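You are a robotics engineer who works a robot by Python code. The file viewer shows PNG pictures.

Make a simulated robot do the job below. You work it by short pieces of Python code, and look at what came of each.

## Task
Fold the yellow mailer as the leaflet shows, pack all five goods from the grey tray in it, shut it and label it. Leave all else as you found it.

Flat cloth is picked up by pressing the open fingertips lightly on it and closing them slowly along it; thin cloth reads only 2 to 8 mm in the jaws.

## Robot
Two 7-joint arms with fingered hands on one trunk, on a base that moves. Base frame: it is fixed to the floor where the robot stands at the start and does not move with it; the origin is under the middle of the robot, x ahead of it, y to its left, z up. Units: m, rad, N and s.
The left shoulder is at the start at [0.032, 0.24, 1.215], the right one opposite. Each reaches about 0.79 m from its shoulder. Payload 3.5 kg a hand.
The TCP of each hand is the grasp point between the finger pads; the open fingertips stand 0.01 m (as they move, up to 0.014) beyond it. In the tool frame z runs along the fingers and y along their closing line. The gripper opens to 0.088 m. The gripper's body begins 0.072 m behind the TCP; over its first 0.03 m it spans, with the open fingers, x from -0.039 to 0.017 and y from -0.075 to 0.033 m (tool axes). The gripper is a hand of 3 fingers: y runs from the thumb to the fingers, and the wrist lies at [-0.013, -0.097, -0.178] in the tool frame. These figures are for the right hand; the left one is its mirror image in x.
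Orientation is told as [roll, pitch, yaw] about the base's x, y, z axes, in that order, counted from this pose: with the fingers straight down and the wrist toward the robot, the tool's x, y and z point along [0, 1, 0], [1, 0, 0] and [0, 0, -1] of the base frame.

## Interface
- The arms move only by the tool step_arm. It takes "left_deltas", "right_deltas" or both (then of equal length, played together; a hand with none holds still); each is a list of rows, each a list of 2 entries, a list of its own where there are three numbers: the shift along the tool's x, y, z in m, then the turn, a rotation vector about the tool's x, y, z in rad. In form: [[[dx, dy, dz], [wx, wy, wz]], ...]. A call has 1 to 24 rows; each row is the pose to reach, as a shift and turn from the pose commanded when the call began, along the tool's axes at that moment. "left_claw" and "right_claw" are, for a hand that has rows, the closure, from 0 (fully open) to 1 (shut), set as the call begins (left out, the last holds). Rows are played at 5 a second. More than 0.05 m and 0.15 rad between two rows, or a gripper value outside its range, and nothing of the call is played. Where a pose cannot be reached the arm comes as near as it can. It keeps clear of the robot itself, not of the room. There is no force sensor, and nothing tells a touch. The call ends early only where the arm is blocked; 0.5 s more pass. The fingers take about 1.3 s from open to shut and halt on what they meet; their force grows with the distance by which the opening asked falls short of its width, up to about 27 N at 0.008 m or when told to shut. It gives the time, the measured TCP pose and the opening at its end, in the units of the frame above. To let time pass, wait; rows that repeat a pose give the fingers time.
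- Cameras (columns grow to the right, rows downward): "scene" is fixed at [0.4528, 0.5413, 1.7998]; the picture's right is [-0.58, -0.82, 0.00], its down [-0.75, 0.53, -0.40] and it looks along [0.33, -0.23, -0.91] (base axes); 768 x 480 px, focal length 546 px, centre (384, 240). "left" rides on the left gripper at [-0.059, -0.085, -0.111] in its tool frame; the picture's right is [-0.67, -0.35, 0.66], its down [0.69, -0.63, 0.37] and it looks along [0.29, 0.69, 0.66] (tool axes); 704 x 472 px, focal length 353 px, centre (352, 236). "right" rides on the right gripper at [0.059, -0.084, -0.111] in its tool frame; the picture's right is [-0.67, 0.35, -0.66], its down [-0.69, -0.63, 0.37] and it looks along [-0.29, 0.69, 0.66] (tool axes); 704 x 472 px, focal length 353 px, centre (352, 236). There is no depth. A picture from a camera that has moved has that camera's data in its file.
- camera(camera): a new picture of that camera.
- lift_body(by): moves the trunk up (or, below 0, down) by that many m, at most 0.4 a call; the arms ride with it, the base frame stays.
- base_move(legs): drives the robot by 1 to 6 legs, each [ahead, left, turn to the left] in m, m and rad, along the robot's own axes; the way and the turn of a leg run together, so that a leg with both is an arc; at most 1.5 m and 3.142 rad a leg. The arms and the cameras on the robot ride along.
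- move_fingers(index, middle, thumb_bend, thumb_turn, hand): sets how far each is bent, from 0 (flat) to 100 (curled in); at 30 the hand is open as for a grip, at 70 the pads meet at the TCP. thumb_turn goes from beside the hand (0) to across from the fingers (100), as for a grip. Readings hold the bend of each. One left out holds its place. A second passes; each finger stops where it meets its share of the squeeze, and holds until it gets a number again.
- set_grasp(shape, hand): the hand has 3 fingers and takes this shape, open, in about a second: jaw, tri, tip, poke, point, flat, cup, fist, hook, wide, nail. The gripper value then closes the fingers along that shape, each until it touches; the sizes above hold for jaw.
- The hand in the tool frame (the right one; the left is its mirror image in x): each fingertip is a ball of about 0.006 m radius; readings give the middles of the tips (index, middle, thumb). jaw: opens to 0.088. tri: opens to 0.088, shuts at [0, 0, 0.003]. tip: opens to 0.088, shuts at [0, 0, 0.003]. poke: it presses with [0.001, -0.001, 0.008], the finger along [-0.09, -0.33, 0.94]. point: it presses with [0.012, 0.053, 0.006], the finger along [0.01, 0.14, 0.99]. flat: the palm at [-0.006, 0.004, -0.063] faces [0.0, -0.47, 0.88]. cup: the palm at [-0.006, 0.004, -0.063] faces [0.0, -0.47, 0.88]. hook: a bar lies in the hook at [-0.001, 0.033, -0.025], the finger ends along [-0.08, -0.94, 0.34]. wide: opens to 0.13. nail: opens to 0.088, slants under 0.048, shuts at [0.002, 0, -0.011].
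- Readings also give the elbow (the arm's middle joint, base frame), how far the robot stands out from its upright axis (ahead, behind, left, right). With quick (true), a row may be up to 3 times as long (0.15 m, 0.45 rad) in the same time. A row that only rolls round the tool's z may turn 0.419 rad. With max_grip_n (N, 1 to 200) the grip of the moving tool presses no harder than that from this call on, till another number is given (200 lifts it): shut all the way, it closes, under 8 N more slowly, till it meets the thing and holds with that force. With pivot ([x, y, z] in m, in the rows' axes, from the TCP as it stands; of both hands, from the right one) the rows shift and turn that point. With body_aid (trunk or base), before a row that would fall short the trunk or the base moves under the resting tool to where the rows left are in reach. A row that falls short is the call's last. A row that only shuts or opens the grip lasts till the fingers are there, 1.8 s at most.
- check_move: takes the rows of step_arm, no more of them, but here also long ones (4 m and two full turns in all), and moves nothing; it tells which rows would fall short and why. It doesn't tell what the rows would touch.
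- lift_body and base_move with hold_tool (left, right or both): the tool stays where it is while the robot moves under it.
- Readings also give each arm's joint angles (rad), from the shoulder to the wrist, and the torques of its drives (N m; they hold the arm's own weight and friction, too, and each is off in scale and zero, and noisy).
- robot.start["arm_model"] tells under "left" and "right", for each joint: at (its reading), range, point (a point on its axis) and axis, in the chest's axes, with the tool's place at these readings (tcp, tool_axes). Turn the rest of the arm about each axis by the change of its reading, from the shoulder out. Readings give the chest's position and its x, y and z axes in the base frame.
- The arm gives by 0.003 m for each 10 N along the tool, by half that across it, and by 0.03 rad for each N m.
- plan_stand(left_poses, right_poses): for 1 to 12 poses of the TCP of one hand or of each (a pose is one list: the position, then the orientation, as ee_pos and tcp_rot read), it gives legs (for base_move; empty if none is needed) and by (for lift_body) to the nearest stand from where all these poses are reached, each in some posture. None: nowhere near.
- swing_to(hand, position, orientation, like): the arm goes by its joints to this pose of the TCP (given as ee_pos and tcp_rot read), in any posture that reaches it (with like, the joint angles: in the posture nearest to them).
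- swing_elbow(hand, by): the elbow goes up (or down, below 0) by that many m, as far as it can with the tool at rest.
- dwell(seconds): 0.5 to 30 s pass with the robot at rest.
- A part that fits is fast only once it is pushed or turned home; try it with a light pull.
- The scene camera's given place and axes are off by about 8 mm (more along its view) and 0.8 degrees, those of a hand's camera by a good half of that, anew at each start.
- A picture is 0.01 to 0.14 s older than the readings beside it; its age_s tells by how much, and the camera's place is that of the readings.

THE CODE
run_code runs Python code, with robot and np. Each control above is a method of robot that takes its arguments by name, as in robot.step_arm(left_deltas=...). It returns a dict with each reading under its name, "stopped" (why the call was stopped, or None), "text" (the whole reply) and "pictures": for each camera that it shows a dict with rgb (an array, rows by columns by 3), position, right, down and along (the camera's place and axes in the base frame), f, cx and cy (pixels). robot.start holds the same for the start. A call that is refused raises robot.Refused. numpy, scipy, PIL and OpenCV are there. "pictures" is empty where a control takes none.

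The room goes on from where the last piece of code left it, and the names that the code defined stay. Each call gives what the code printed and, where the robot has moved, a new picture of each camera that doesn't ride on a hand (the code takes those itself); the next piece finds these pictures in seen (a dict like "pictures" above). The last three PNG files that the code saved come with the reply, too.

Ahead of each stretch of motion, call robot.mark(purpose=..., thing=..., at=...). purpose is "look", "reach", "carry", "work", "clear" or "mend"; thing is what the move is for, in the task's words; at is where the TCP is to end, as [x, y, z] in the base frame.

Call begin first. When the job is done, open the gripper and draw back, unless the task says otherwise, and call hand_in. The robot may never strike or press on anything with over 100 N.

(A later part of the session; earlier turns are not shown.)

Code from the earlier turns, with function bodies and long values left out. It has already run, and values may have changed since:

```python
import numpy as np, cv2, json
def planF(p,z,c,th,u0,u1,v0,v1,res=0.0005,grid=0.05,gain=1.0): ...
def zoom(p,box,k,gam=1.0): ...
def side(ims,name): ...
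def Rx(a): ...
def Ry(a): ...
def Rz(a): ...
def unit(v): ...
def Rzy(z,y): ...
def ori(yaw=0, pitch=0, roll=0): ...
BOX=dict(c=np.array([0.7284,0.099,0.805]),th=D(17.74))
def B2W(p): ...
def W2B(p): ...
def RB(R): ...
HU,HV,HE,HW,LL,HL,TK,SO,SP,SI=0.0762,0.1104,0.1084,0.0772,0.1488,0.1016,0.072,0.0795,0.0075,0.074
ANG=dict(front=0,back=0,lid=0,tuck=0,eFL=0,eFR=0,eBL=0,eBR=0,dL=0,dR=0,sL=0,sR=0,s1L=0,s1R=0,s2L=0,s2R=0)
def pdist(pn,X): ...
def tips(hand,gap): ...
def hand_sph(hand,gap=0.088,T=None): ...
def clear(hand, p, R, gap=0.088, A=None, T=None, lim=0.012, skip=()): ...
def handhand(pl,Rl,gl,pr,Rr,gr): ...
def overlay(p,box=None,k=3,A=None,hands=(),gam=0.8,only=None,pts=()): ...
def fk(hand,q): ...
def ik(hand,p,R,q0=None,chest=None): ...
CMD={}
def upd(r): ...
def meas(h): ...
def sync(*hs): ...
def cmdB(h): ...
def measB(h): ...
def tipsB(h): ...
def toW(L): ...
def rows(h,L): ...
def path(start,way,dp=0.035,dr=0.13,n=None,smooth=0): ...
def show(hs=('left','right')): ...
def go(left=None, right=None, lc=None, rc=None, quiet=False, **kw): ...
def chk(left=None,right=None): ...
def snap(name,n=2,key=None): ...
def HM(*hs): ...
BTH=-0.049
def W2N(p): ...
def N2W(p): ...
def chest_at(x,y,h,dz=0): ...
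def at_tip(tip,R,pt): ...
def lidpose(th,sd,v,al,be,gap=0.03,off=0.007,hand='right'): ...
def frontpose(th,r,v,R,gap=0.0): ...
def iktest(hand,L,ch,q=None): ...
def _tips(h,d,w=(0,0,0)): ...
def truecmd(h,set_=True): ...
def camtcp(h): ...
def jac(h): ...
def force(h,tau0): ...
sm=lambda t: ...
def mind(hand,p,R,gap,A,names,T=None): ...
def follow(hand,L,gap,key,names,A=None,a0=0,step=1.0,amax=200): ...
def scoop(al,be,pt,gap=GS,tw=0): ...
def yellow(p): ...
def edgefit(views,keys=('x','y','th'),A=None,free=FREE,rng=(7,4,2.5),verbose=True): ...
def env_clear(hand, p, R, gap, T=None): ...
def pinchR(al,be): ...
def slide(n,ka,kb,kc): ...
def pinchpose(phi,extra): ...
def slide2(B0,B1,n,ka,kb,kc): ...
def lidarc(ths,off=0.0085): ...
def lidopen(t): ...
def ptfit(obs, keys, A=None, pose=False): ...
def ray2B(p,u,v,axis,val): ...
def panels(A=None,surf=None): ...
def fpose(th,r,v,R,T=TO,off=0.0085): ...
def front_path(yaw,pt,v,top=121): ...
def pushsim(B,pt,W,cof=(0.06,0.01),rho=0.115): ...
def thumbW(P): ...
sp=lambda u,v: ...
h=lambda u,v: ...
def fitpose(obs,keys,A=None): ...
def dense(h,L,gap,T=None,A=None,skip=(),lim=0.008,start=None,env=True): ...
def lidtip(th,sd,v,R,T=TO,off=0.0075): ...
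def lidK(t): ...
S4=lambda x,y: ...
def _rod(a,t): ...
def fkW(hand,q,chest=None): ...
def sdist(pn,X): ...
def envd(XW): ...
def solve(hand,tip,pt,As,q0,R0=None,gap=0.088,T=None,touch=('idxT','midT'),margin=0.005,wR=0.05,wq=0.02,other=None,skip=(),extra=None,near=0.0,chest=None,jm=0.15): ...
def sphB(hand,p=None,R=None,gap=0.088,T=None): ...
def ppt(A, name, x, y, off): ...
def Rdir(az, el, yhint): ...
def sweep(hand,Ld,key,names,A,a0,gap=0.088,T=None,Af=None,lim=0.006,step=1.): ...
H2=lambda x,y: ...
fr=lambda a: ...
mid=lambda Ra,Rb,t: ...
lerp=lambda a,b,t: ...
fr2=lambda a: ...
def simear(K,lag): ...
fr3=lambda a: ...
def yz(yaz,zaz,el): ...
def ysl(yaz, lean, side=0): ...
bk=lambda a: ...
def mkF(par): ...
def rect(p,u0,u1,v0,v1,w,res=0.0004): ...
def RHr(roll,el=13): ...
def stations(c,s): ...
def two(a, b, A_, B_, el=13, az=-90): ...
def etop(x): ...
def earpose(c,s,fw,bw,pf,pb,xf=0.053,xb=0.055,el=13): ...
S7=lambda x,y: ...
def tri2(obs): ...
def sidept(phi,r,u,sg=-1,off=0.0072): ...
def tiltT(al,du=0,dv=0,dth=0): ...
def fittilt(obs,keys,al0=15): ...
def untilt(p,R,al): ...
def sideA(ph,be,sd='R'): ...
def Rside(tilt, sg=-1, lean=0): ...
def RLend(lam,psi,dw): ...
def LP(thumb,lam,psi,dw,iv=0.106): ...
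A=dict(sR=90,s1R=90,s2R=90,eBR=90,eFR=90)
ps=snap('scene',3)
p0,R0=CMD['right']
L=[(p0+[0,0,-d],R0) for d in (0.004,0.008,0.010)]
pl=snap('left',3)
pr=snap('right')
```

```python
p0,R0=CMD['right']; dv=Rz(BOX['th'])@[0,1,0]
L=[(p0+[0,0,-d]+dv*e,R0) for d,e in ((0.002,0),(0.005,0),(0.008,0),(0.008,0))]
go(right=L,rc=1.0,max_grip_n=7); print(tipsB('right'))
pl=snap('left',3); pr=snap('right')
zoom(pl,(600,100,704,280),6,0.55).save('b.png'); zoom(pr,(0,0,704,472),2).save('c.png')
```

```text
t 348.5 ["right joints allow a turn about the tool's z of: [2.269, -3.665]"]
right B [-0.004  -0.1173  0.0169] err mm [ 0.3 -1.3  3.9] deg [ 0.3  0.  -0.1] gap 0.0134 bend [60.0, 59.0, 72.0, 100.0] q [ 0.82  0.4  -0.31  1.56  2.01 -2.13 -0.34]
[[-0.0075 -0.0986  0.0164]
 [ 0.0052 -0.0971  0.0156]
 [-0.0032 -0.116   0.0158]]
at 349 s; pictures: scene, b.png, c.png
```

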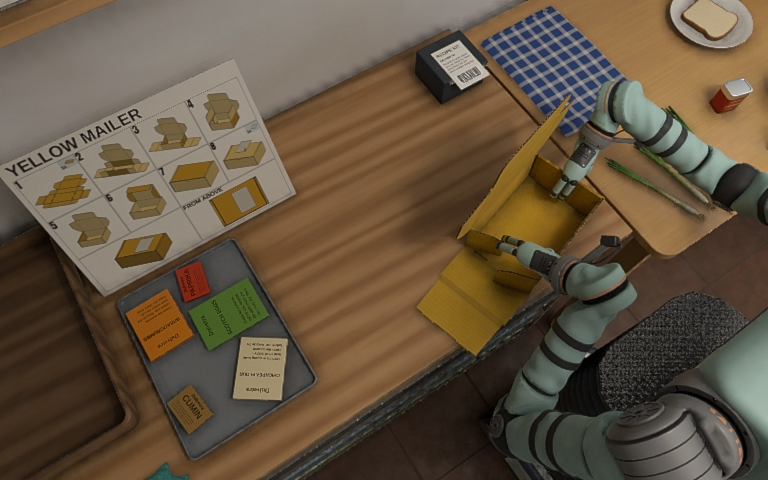

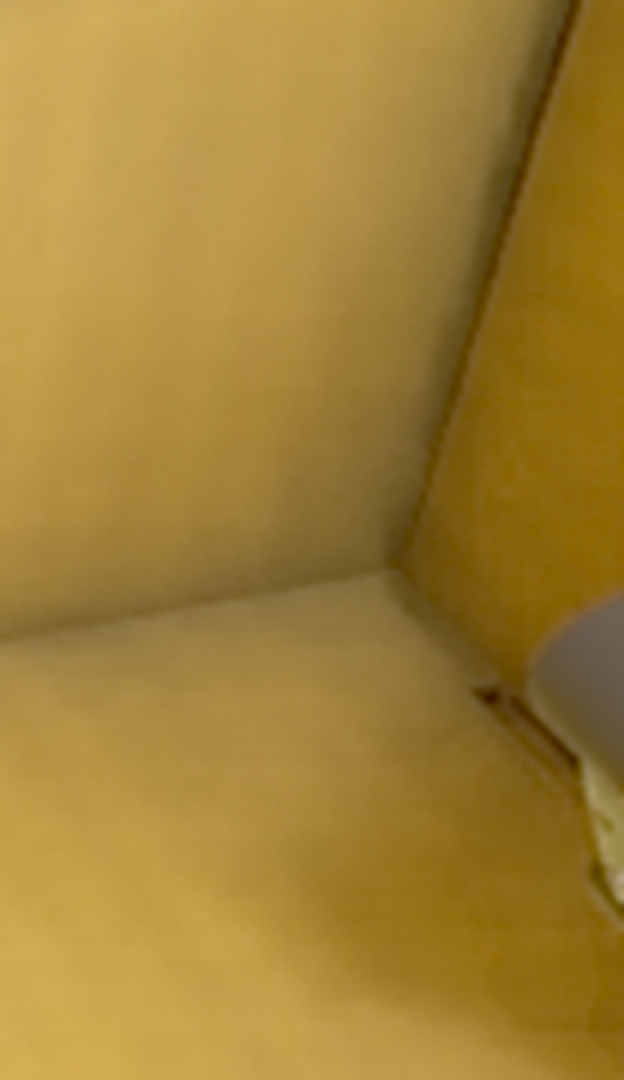

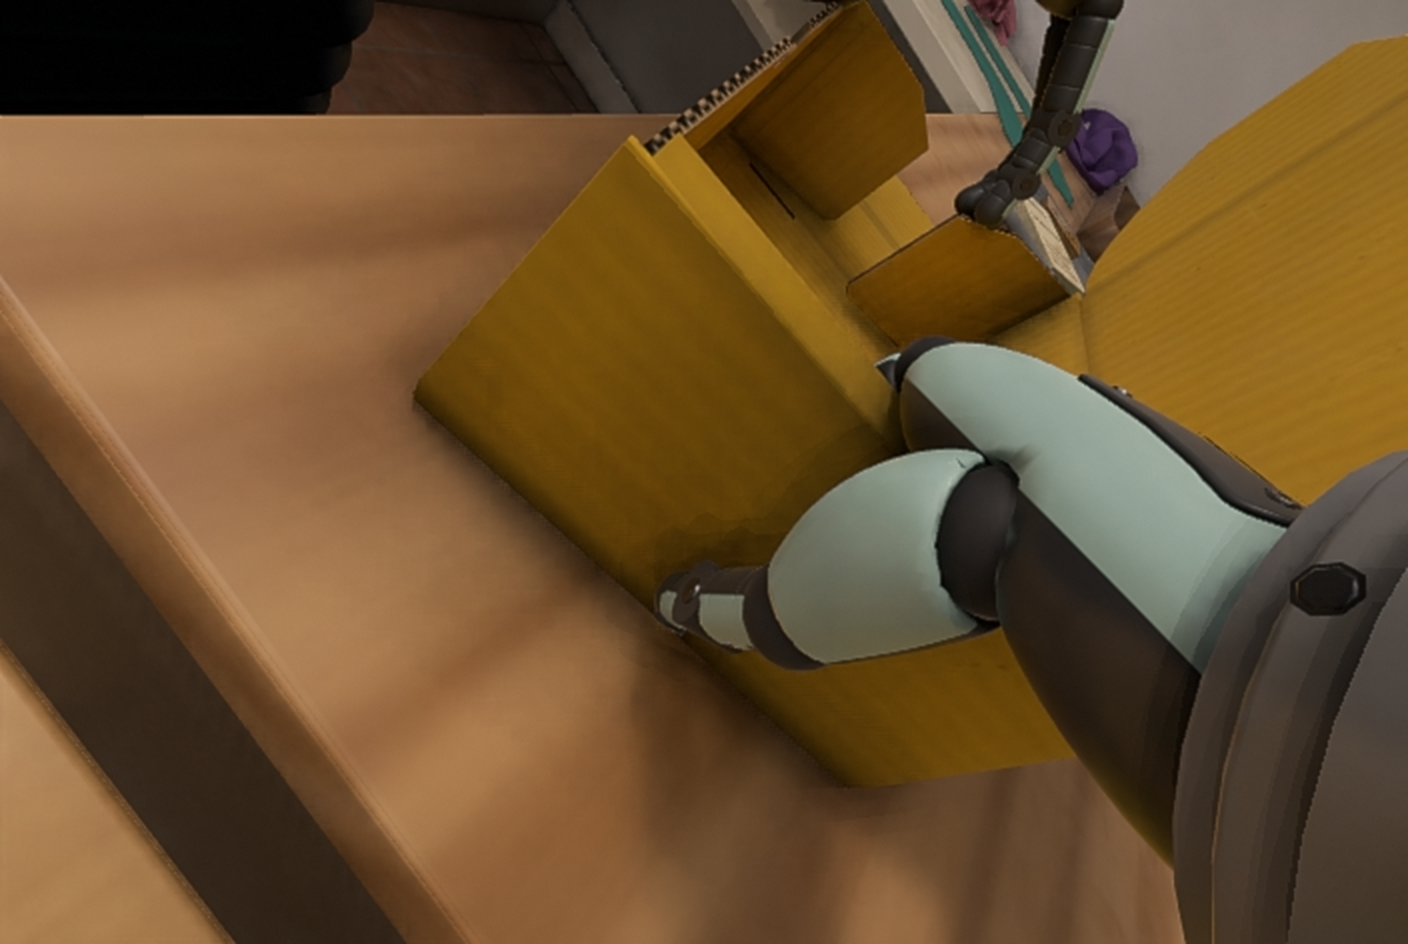

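```python
p0,R0=cmdB('right')
L=toW([(p0+[0,dv_,dw],R0) for dv_,dw in ((0,0.006),(0.003,0.012),(0.006,0.026),(0.008,0.045))])
robot.mark(purpose="clear",thing="right wall of the mailer",at=L[-1][0].tolist())
go(right=L,rc=0.43,max_grip_n=200); print(tipsB('right'))
ps=snap('scene',3); pl=snap('left',3); pr=snap('right')
overlay(ps,(400,40,700,340),4).save('a.png'); zoom(pl,(600,100,704,280),6,0.55).save('b.png'); zoom(pr,(0,0,704,472),2).save('c.png')
```

```text
t 350.3 ["right joints allow a turn about the tool's z of: [2.443, -1.222]"]
right B [-0.0039 -0.107   0.058 ] err mm [-0.1  1.   0. ] deg [0.  0.2 0.1] gap 0.0644 bend [37.0, 33.0, 44.0, 100.0] q [ 0.89  0.44 -0.34  1.62  2.1  -2.16 -0.21]
[[-0.0088 -0.0649  0.0564]
 [ 0.0053 -0.0594  0.0575]
 [-0.0039 -0.1391  0.0547]]
at 351 s; pictures: scene, a.png, b.png, c.png
```

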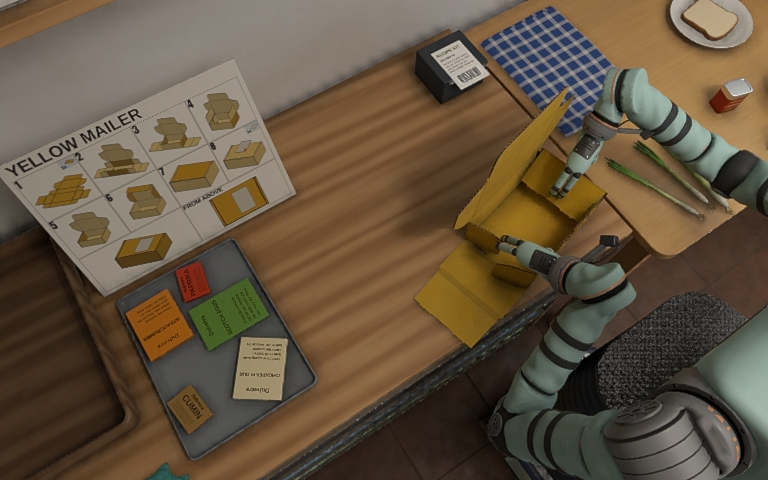

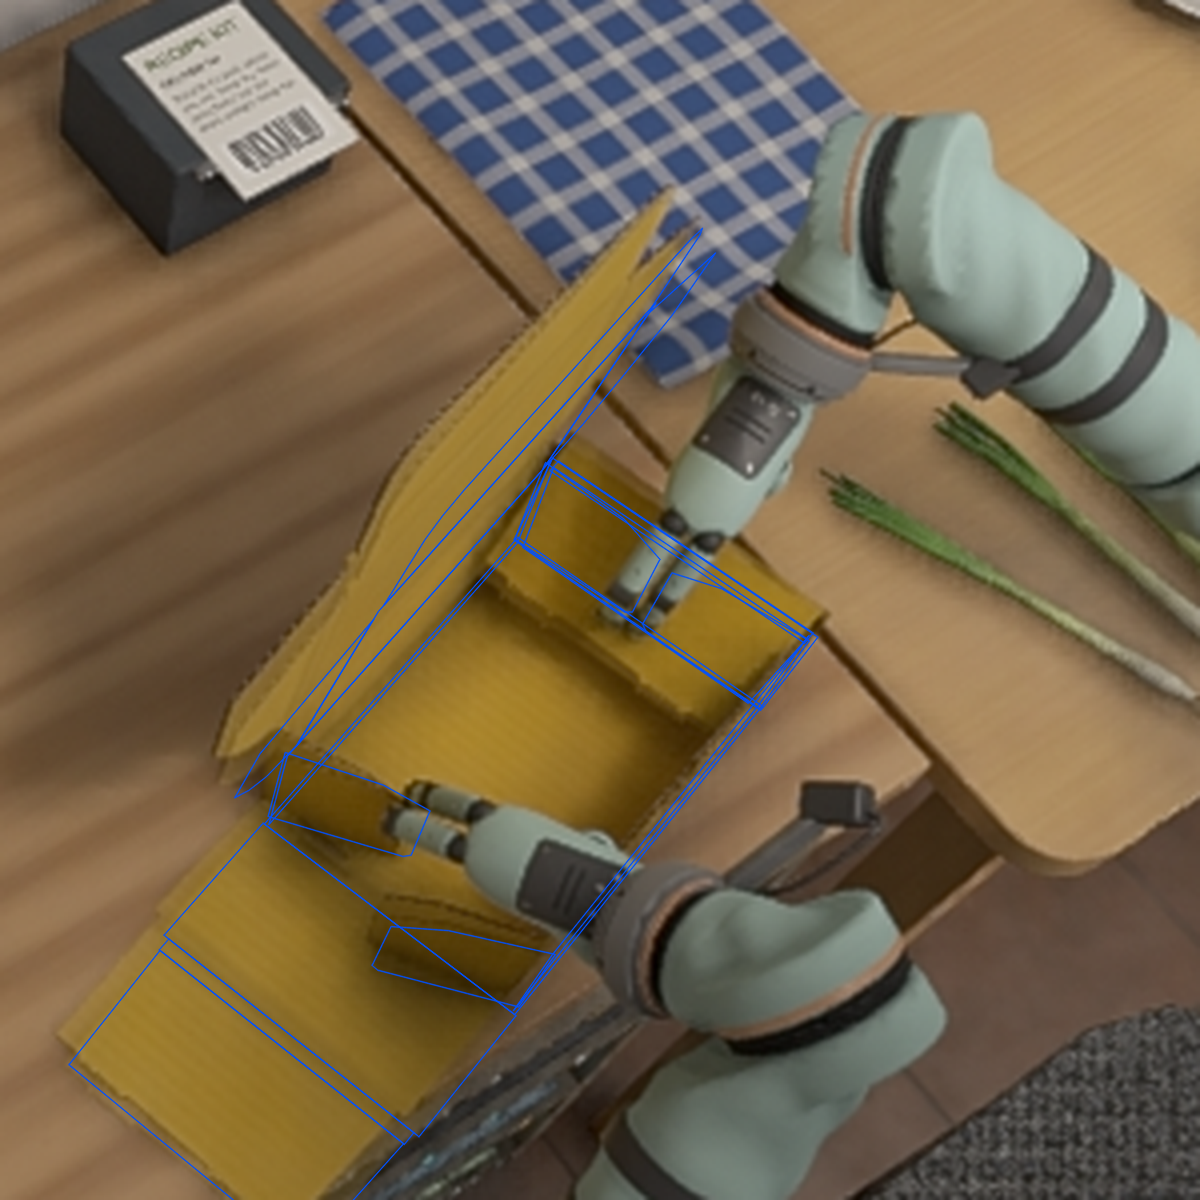

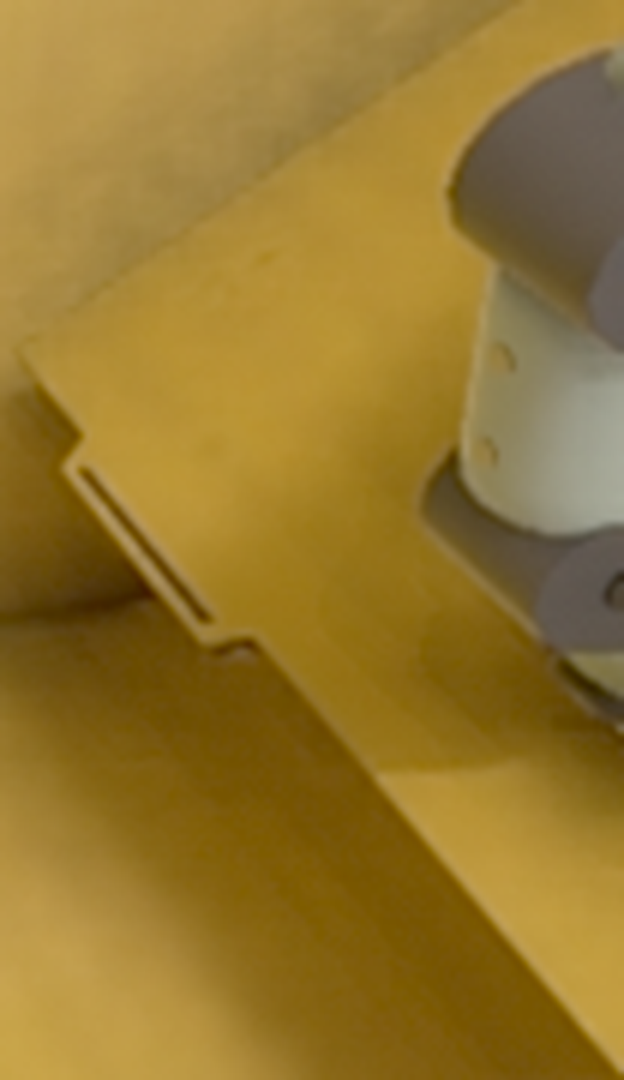

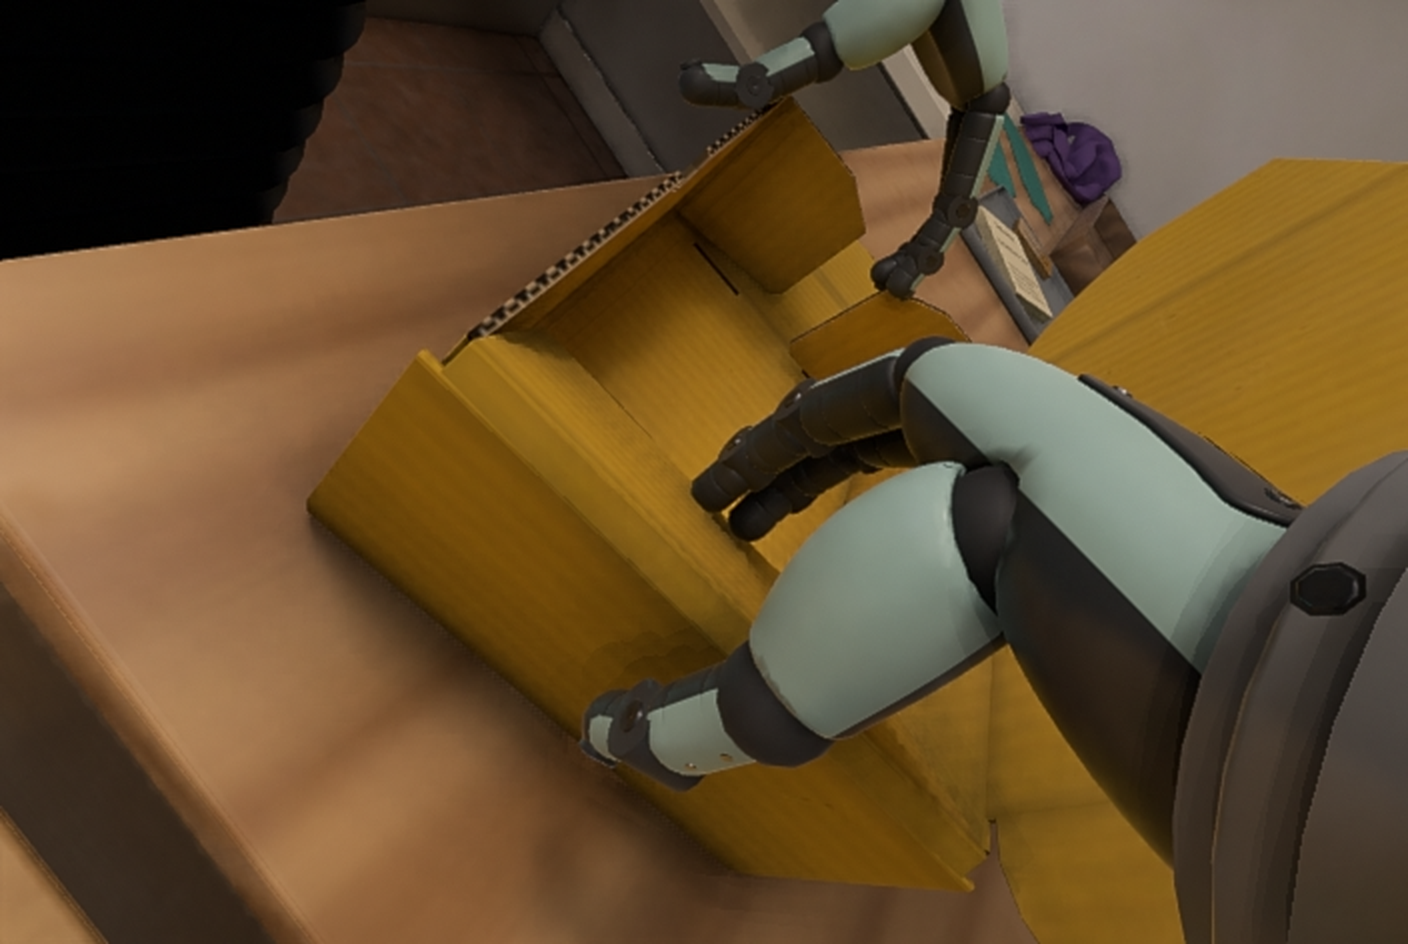

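```python
ps=snap('scene',3); pl=snap('left',2); pr=snap('right')
ANG.update(sR=84,s1R=78,s2R=52)
zoom(ps,(400,40,700,340),4).save('a.png'); zoom(pl,(0,0,704,472),2,0.7).save('b.png'); zoom(pr,(0,0,704,472),2).save('c.png')
```

```text
at 351 s; pictures: a.png, b.png, c.png
```

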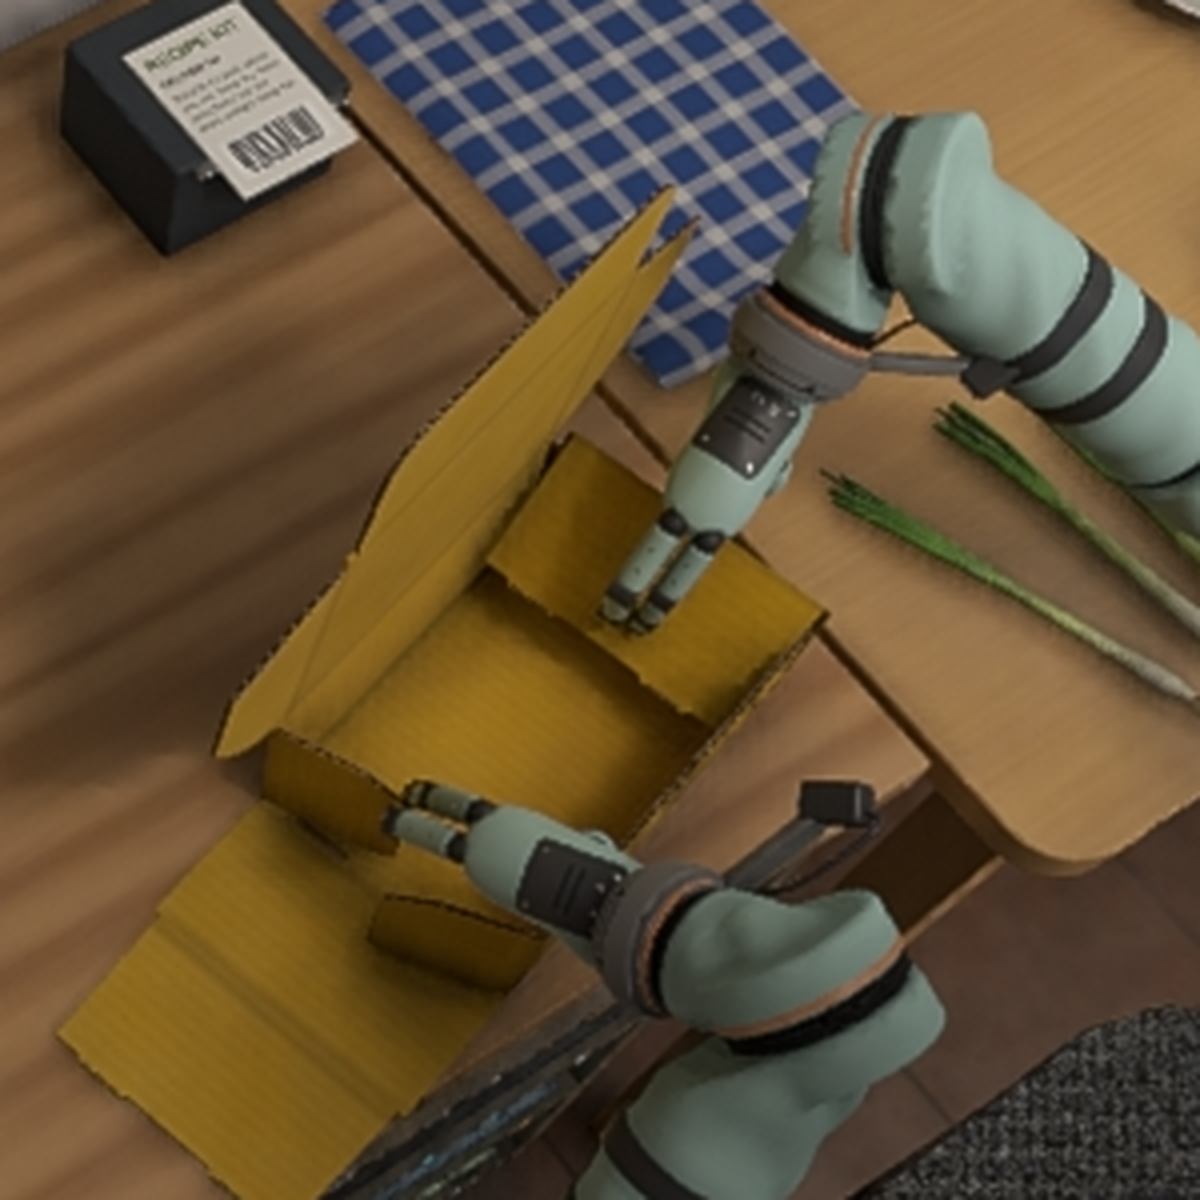

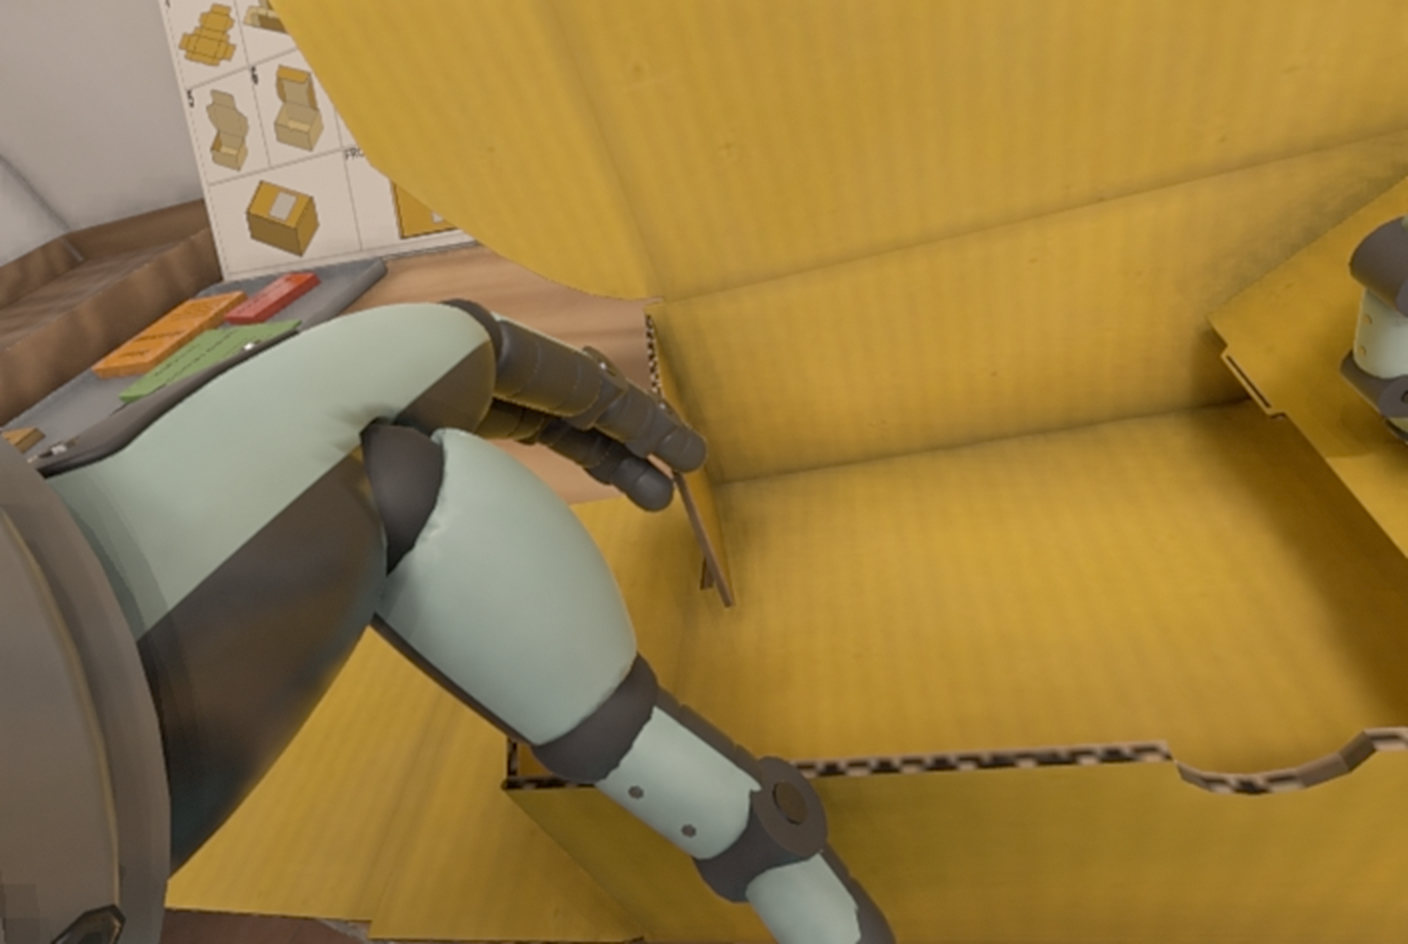

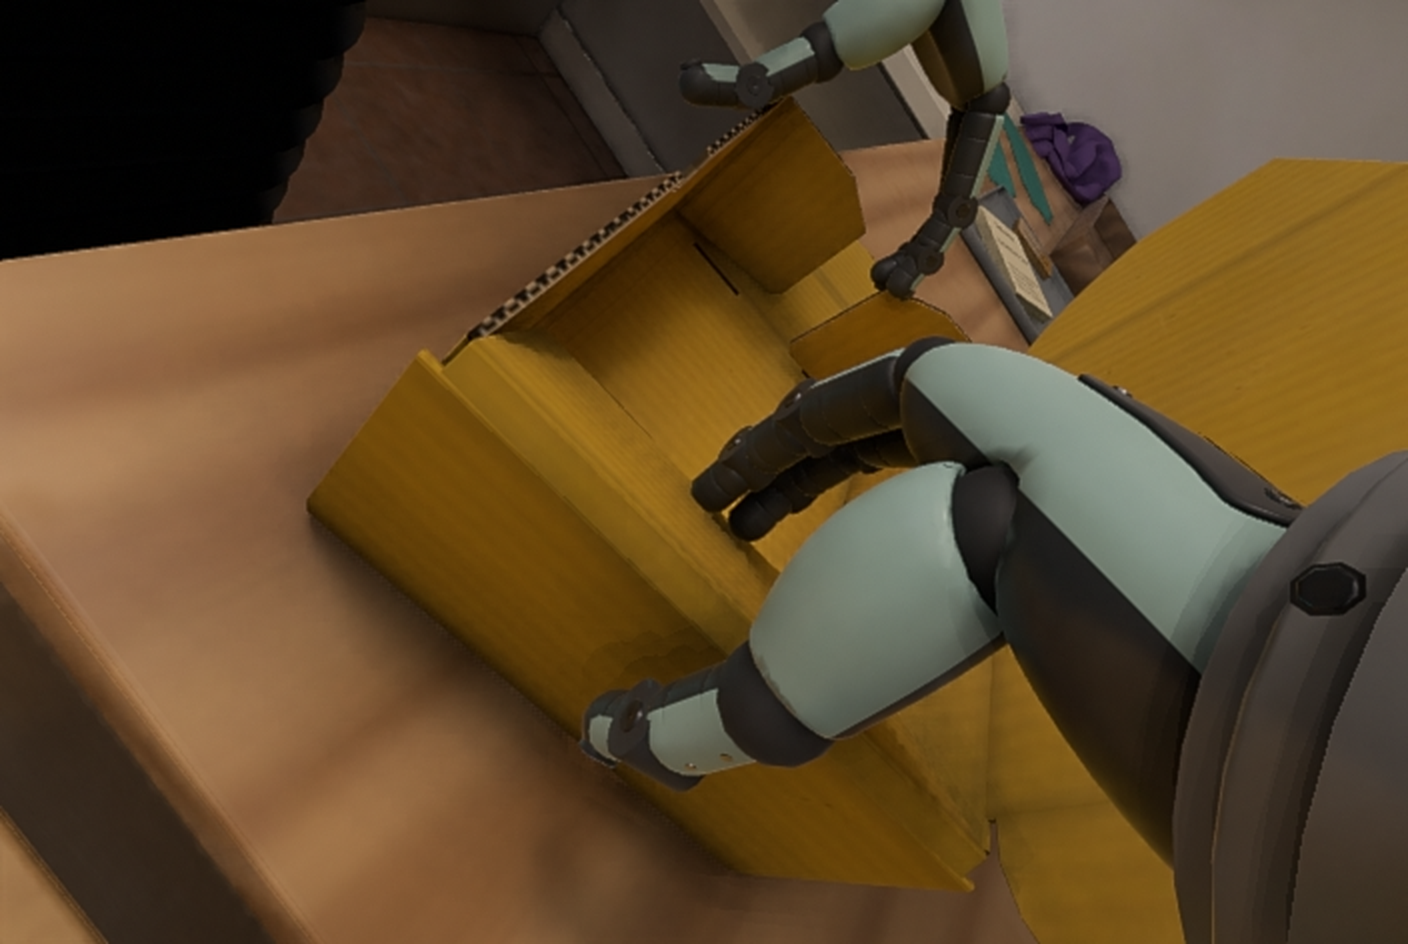

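```python
ANG.update(front=92,back=85,eBL=103,eFL=66)
obs=[(ps,'s2L',(SI,.070),S4(57,1033)),(ps,'sL',(SO,.077),S4(156,914)),(ps,'sL',(SO,-.077),S4(412,1112)),(ps,'sR',(SO,.077),S4(571,434)),(ps,'sR',(SO,-.077),S4(828,614)),(ps,'s2R',(SI,.070),S4(487,562)),(ps,'tuck',(.067,-.09),S4(668,186)),(ps,'dL',(.068,.065),S4(214,752)),(ps,'back',(HW,HE),S4(277,732)),(ps,'eFL',(.0725,.060),S4(386,898)),
(pl,'back',(HW,HE),H2(652,305)),(pl,'back',(0,HE),H2(720,482)),(pl,'eBL',(.069,.004),H2(733,604)),(pl,'s2R',(SI,.070),H2(1208,318)),(pl,'front',(HW,HE),H2(512,783)),
(pr,'sR',(0,-.077),H2(309,505)),(pr,'sR',(SO,-.077),H2(422,353)),(pr,'front',(HW,HE),H2(793,100)),(pr,'front',(0,HE),H2(678,210)),(pr,'eFL',(.0725,.060),H2(865,230)),(pr,'sR',(SO,.077),H2(968,887))]
fitpose(obs,['front','back','lid','sR','s2R','eBL','eFL'])
print(BOX,np.degrees(BOX['th']-BTH),W2N(BOX['c'])); print(tipsB('left'),tipsB('right'))
overlay(ps,(400,40,700,340),4).save('a.png'); overlay(pl,None,2).save('b.png'); overlay(pr,None,2).save('c.png')
```

```text
{'front': 92.2, 'back': 83.7, 'lid': 8.5, 'sR': 82.5, 's2R': 50.6, 'eBL': 101.4, 'eFL': 67.3, 'du': 7.1, 'dv': -7.4, 'dth': -1.9} res [-0.2 -1.3 -0.1 -3.2 -3.2 -0.4 -0.3 -1.6  0.1 -0.4 -1.7 -0.3  0.6 -0.5 -1.4 -0.1 -1.4 -3.5 -2.3 -1.1 -0.8  2.5 -2.9  4.6  0.2  1.3 -3.6  1.7  1.3
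 -1.1 -0.8 -1.4 -1.9 -0.3 -0.7 -4.  -7.2 -0.2 -0.6 -0.4  2.3  1.5]
bench frame [0.1231 0.1722 0.0018] 14.193660130934777
{'c': array([0.6659, 0.028 , 0.8034]), 'th': np.float64(0.1987261021938613)} 14.193660130934777 [0.1231 0.1722 0.0018]
[[ 0.008   0.0933  0.0719]
 [ 0.0025  0.1023  0.0661]
 [-0.0993  0.0564  0.0726]] [[-0.0141 -0.058   0.0564]
 [-0.0002 -0.0521  0.0575]
 [-0.0067 -0.132   0.0547]]
at 351 s; pictures: a.png, b.png, c.png
```

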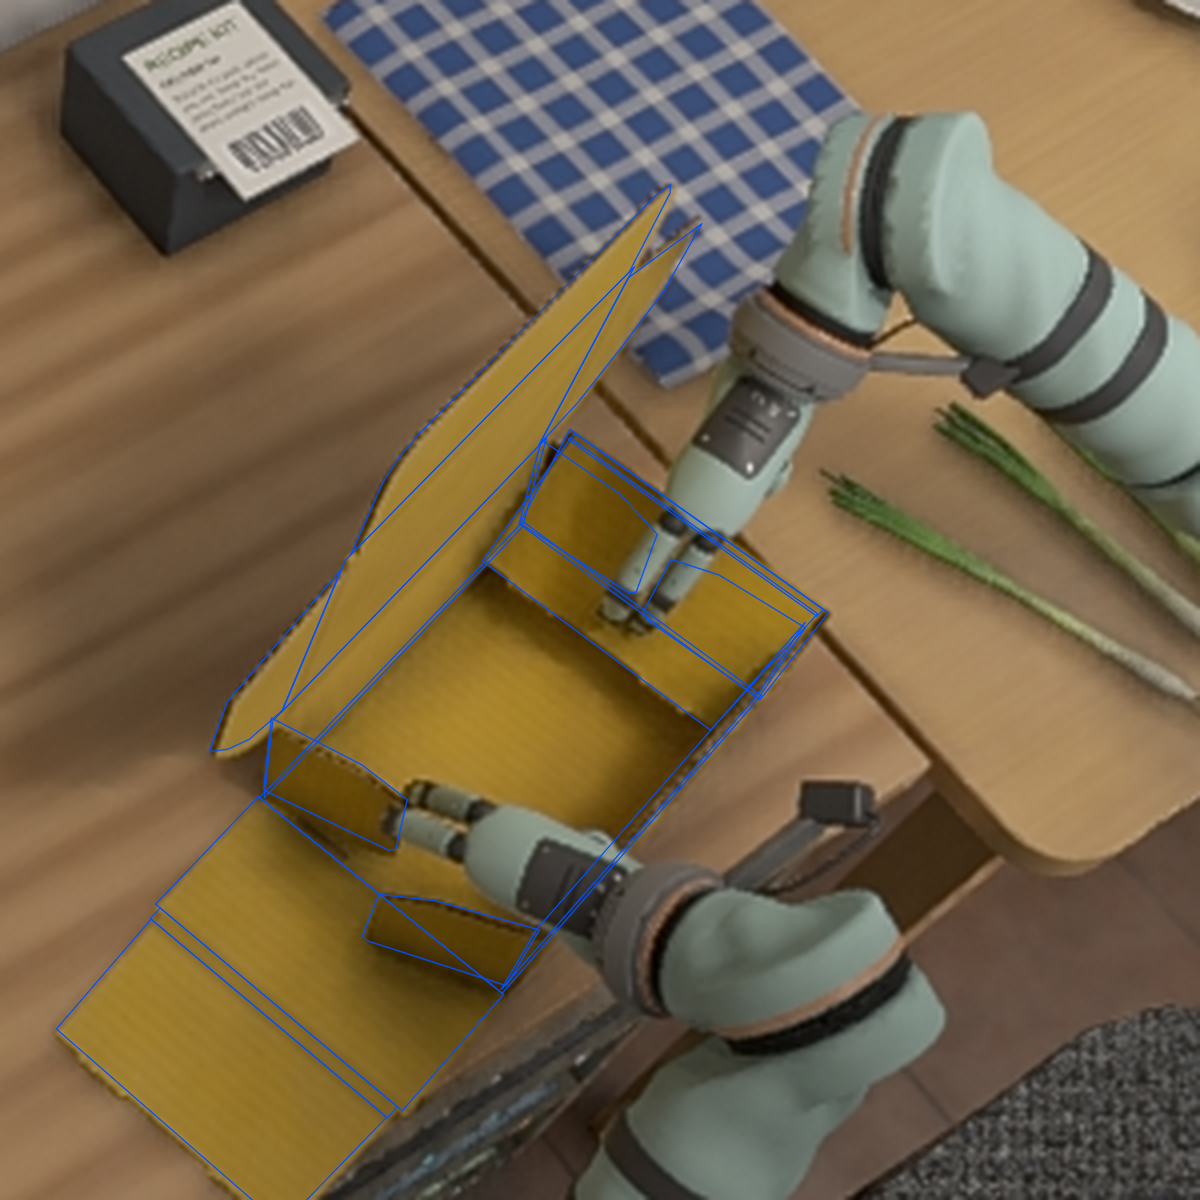

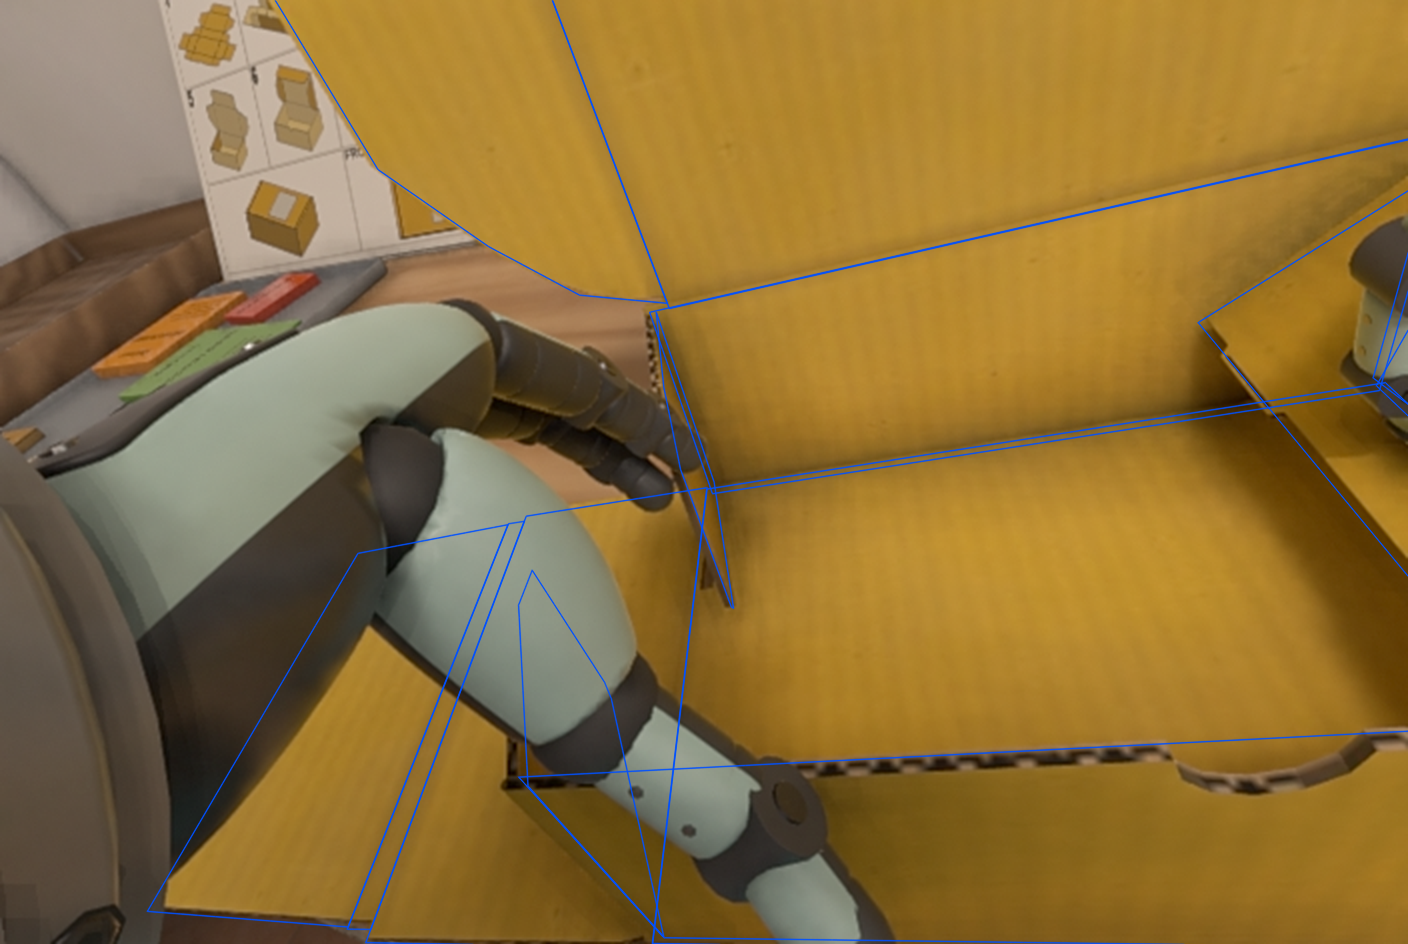

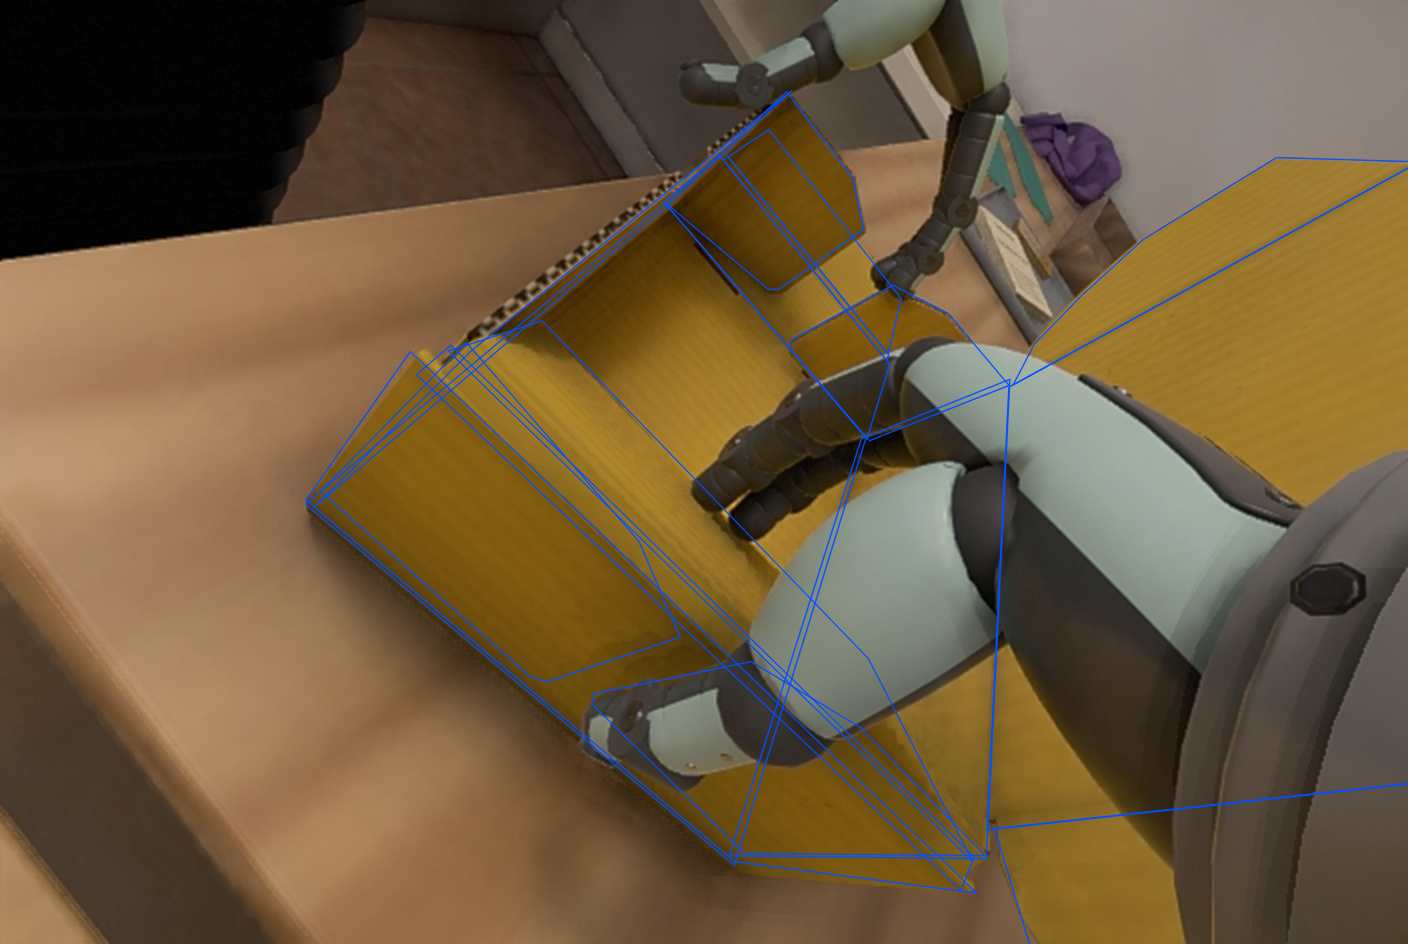

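```python
p0,R0=cmdB('right'); print(p0)
L=[(np.array([u,v,w]),Rside(tl,-1,ln)) for u,v,w,tl,ln in ((-0.005,-0.106,0.051,2,4),(0.0,-0.111,0.044,2,9),(0.005,-0.114,0.039,2,14),(0.008,-0.116,0.036,2,18),(0.008,-0.117,0.035,2,18),(0.008,-0.117,0.035,2,18),(0.008,-0.117,0.035,2,18))]
print(np.round(L[-1][1],2)); A=dict(sR=90,s1R=85,s2R=95)
Tp=np.array([[.005,.018,.003],[-.0095,.018,.003],[0,.001,.003]])
for w in (0.035,0.03,0.025,0.02):
    p=L[-1][0].copy(); p[2]=w; print(w,clear('right',p,L[-1][1],A=A,T=Tp,lim=0.02))
print(chk(right=toW(L))[:50])
L=toW(L)
robot.mark(purpose="mend",thing="right inner wall of the mailer",at=L[-1][0].tolist())
go(right=L,rc=1.0,max_grip_n=16); print(tipsB('right'))
ps=snap('scene',3); pl=snap('left',3); pr=snap('right'); PL1=pl
overlay(ps,(400,40,700,340),4,A=A).save('a.png'); zoom(pl,(600,100,704,280),6,0.55).save('b.png'); zoom(pr,(0,0,704,472),2).save('c.png')
```

```text
[-0.0079 -0.1009  0.058 ]
[[-0.95 -0.01  0.31]
 [ 0.    1.    0.03]
 [-0.31  0.03 -0.95]]
0.035 {'eFR': ('idxT', 4), 'eBR': ('midT', 2), 'sR': ('thuT', 1), 's1R': ('idx', 4), 's2R': ('idxT', 0)}
0.03 {'eFR': ('idxT', 4), 'eBR': ('midT', 2), 'sR': ('thuT', 1), 's1R': ('idx', 3), 's2R': ('midT', 0)}
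0.025 {'base': ('idxT', 15), 'eFR': ('idxT', 4), 'eBR': ('midT', 2), 'sR': ('thuT', 1), 's1R': ('idx', 1), 's2R': ('idxT', 0)}
0.02 {'base': ('idxT', 10), 'eFR': ('idxT', 5), 'eBR': ('midT', 2), 'sR': ('palm', 0), 's1R': ('idx', -1), 's2R': ('palm', -2)}
every row is in reach
right fingertips at the last
t 353.6 ["right joints allow a turn about the tool's z of: [1.396, -3.665]"]
right B [ 0.0068 -0.1165  0.0338] err mm [-1.2  0.3 -1.2] deg [-0.4  0.3  0.1] gap 0.022 bend [60.0, 59.0, 81.0, 100.0] q [ 0.69  0.35 -0.18  1.78  1.76 -2.02 -0.53]
[[ 0.003  -0.098   0.0315]
 [ 0.0159 -0.0968  0.0356]
 [ 0.0057 -0.1159  0.0353]]
at 354 s; pictures: scene, a.png, b.png, c.png
```

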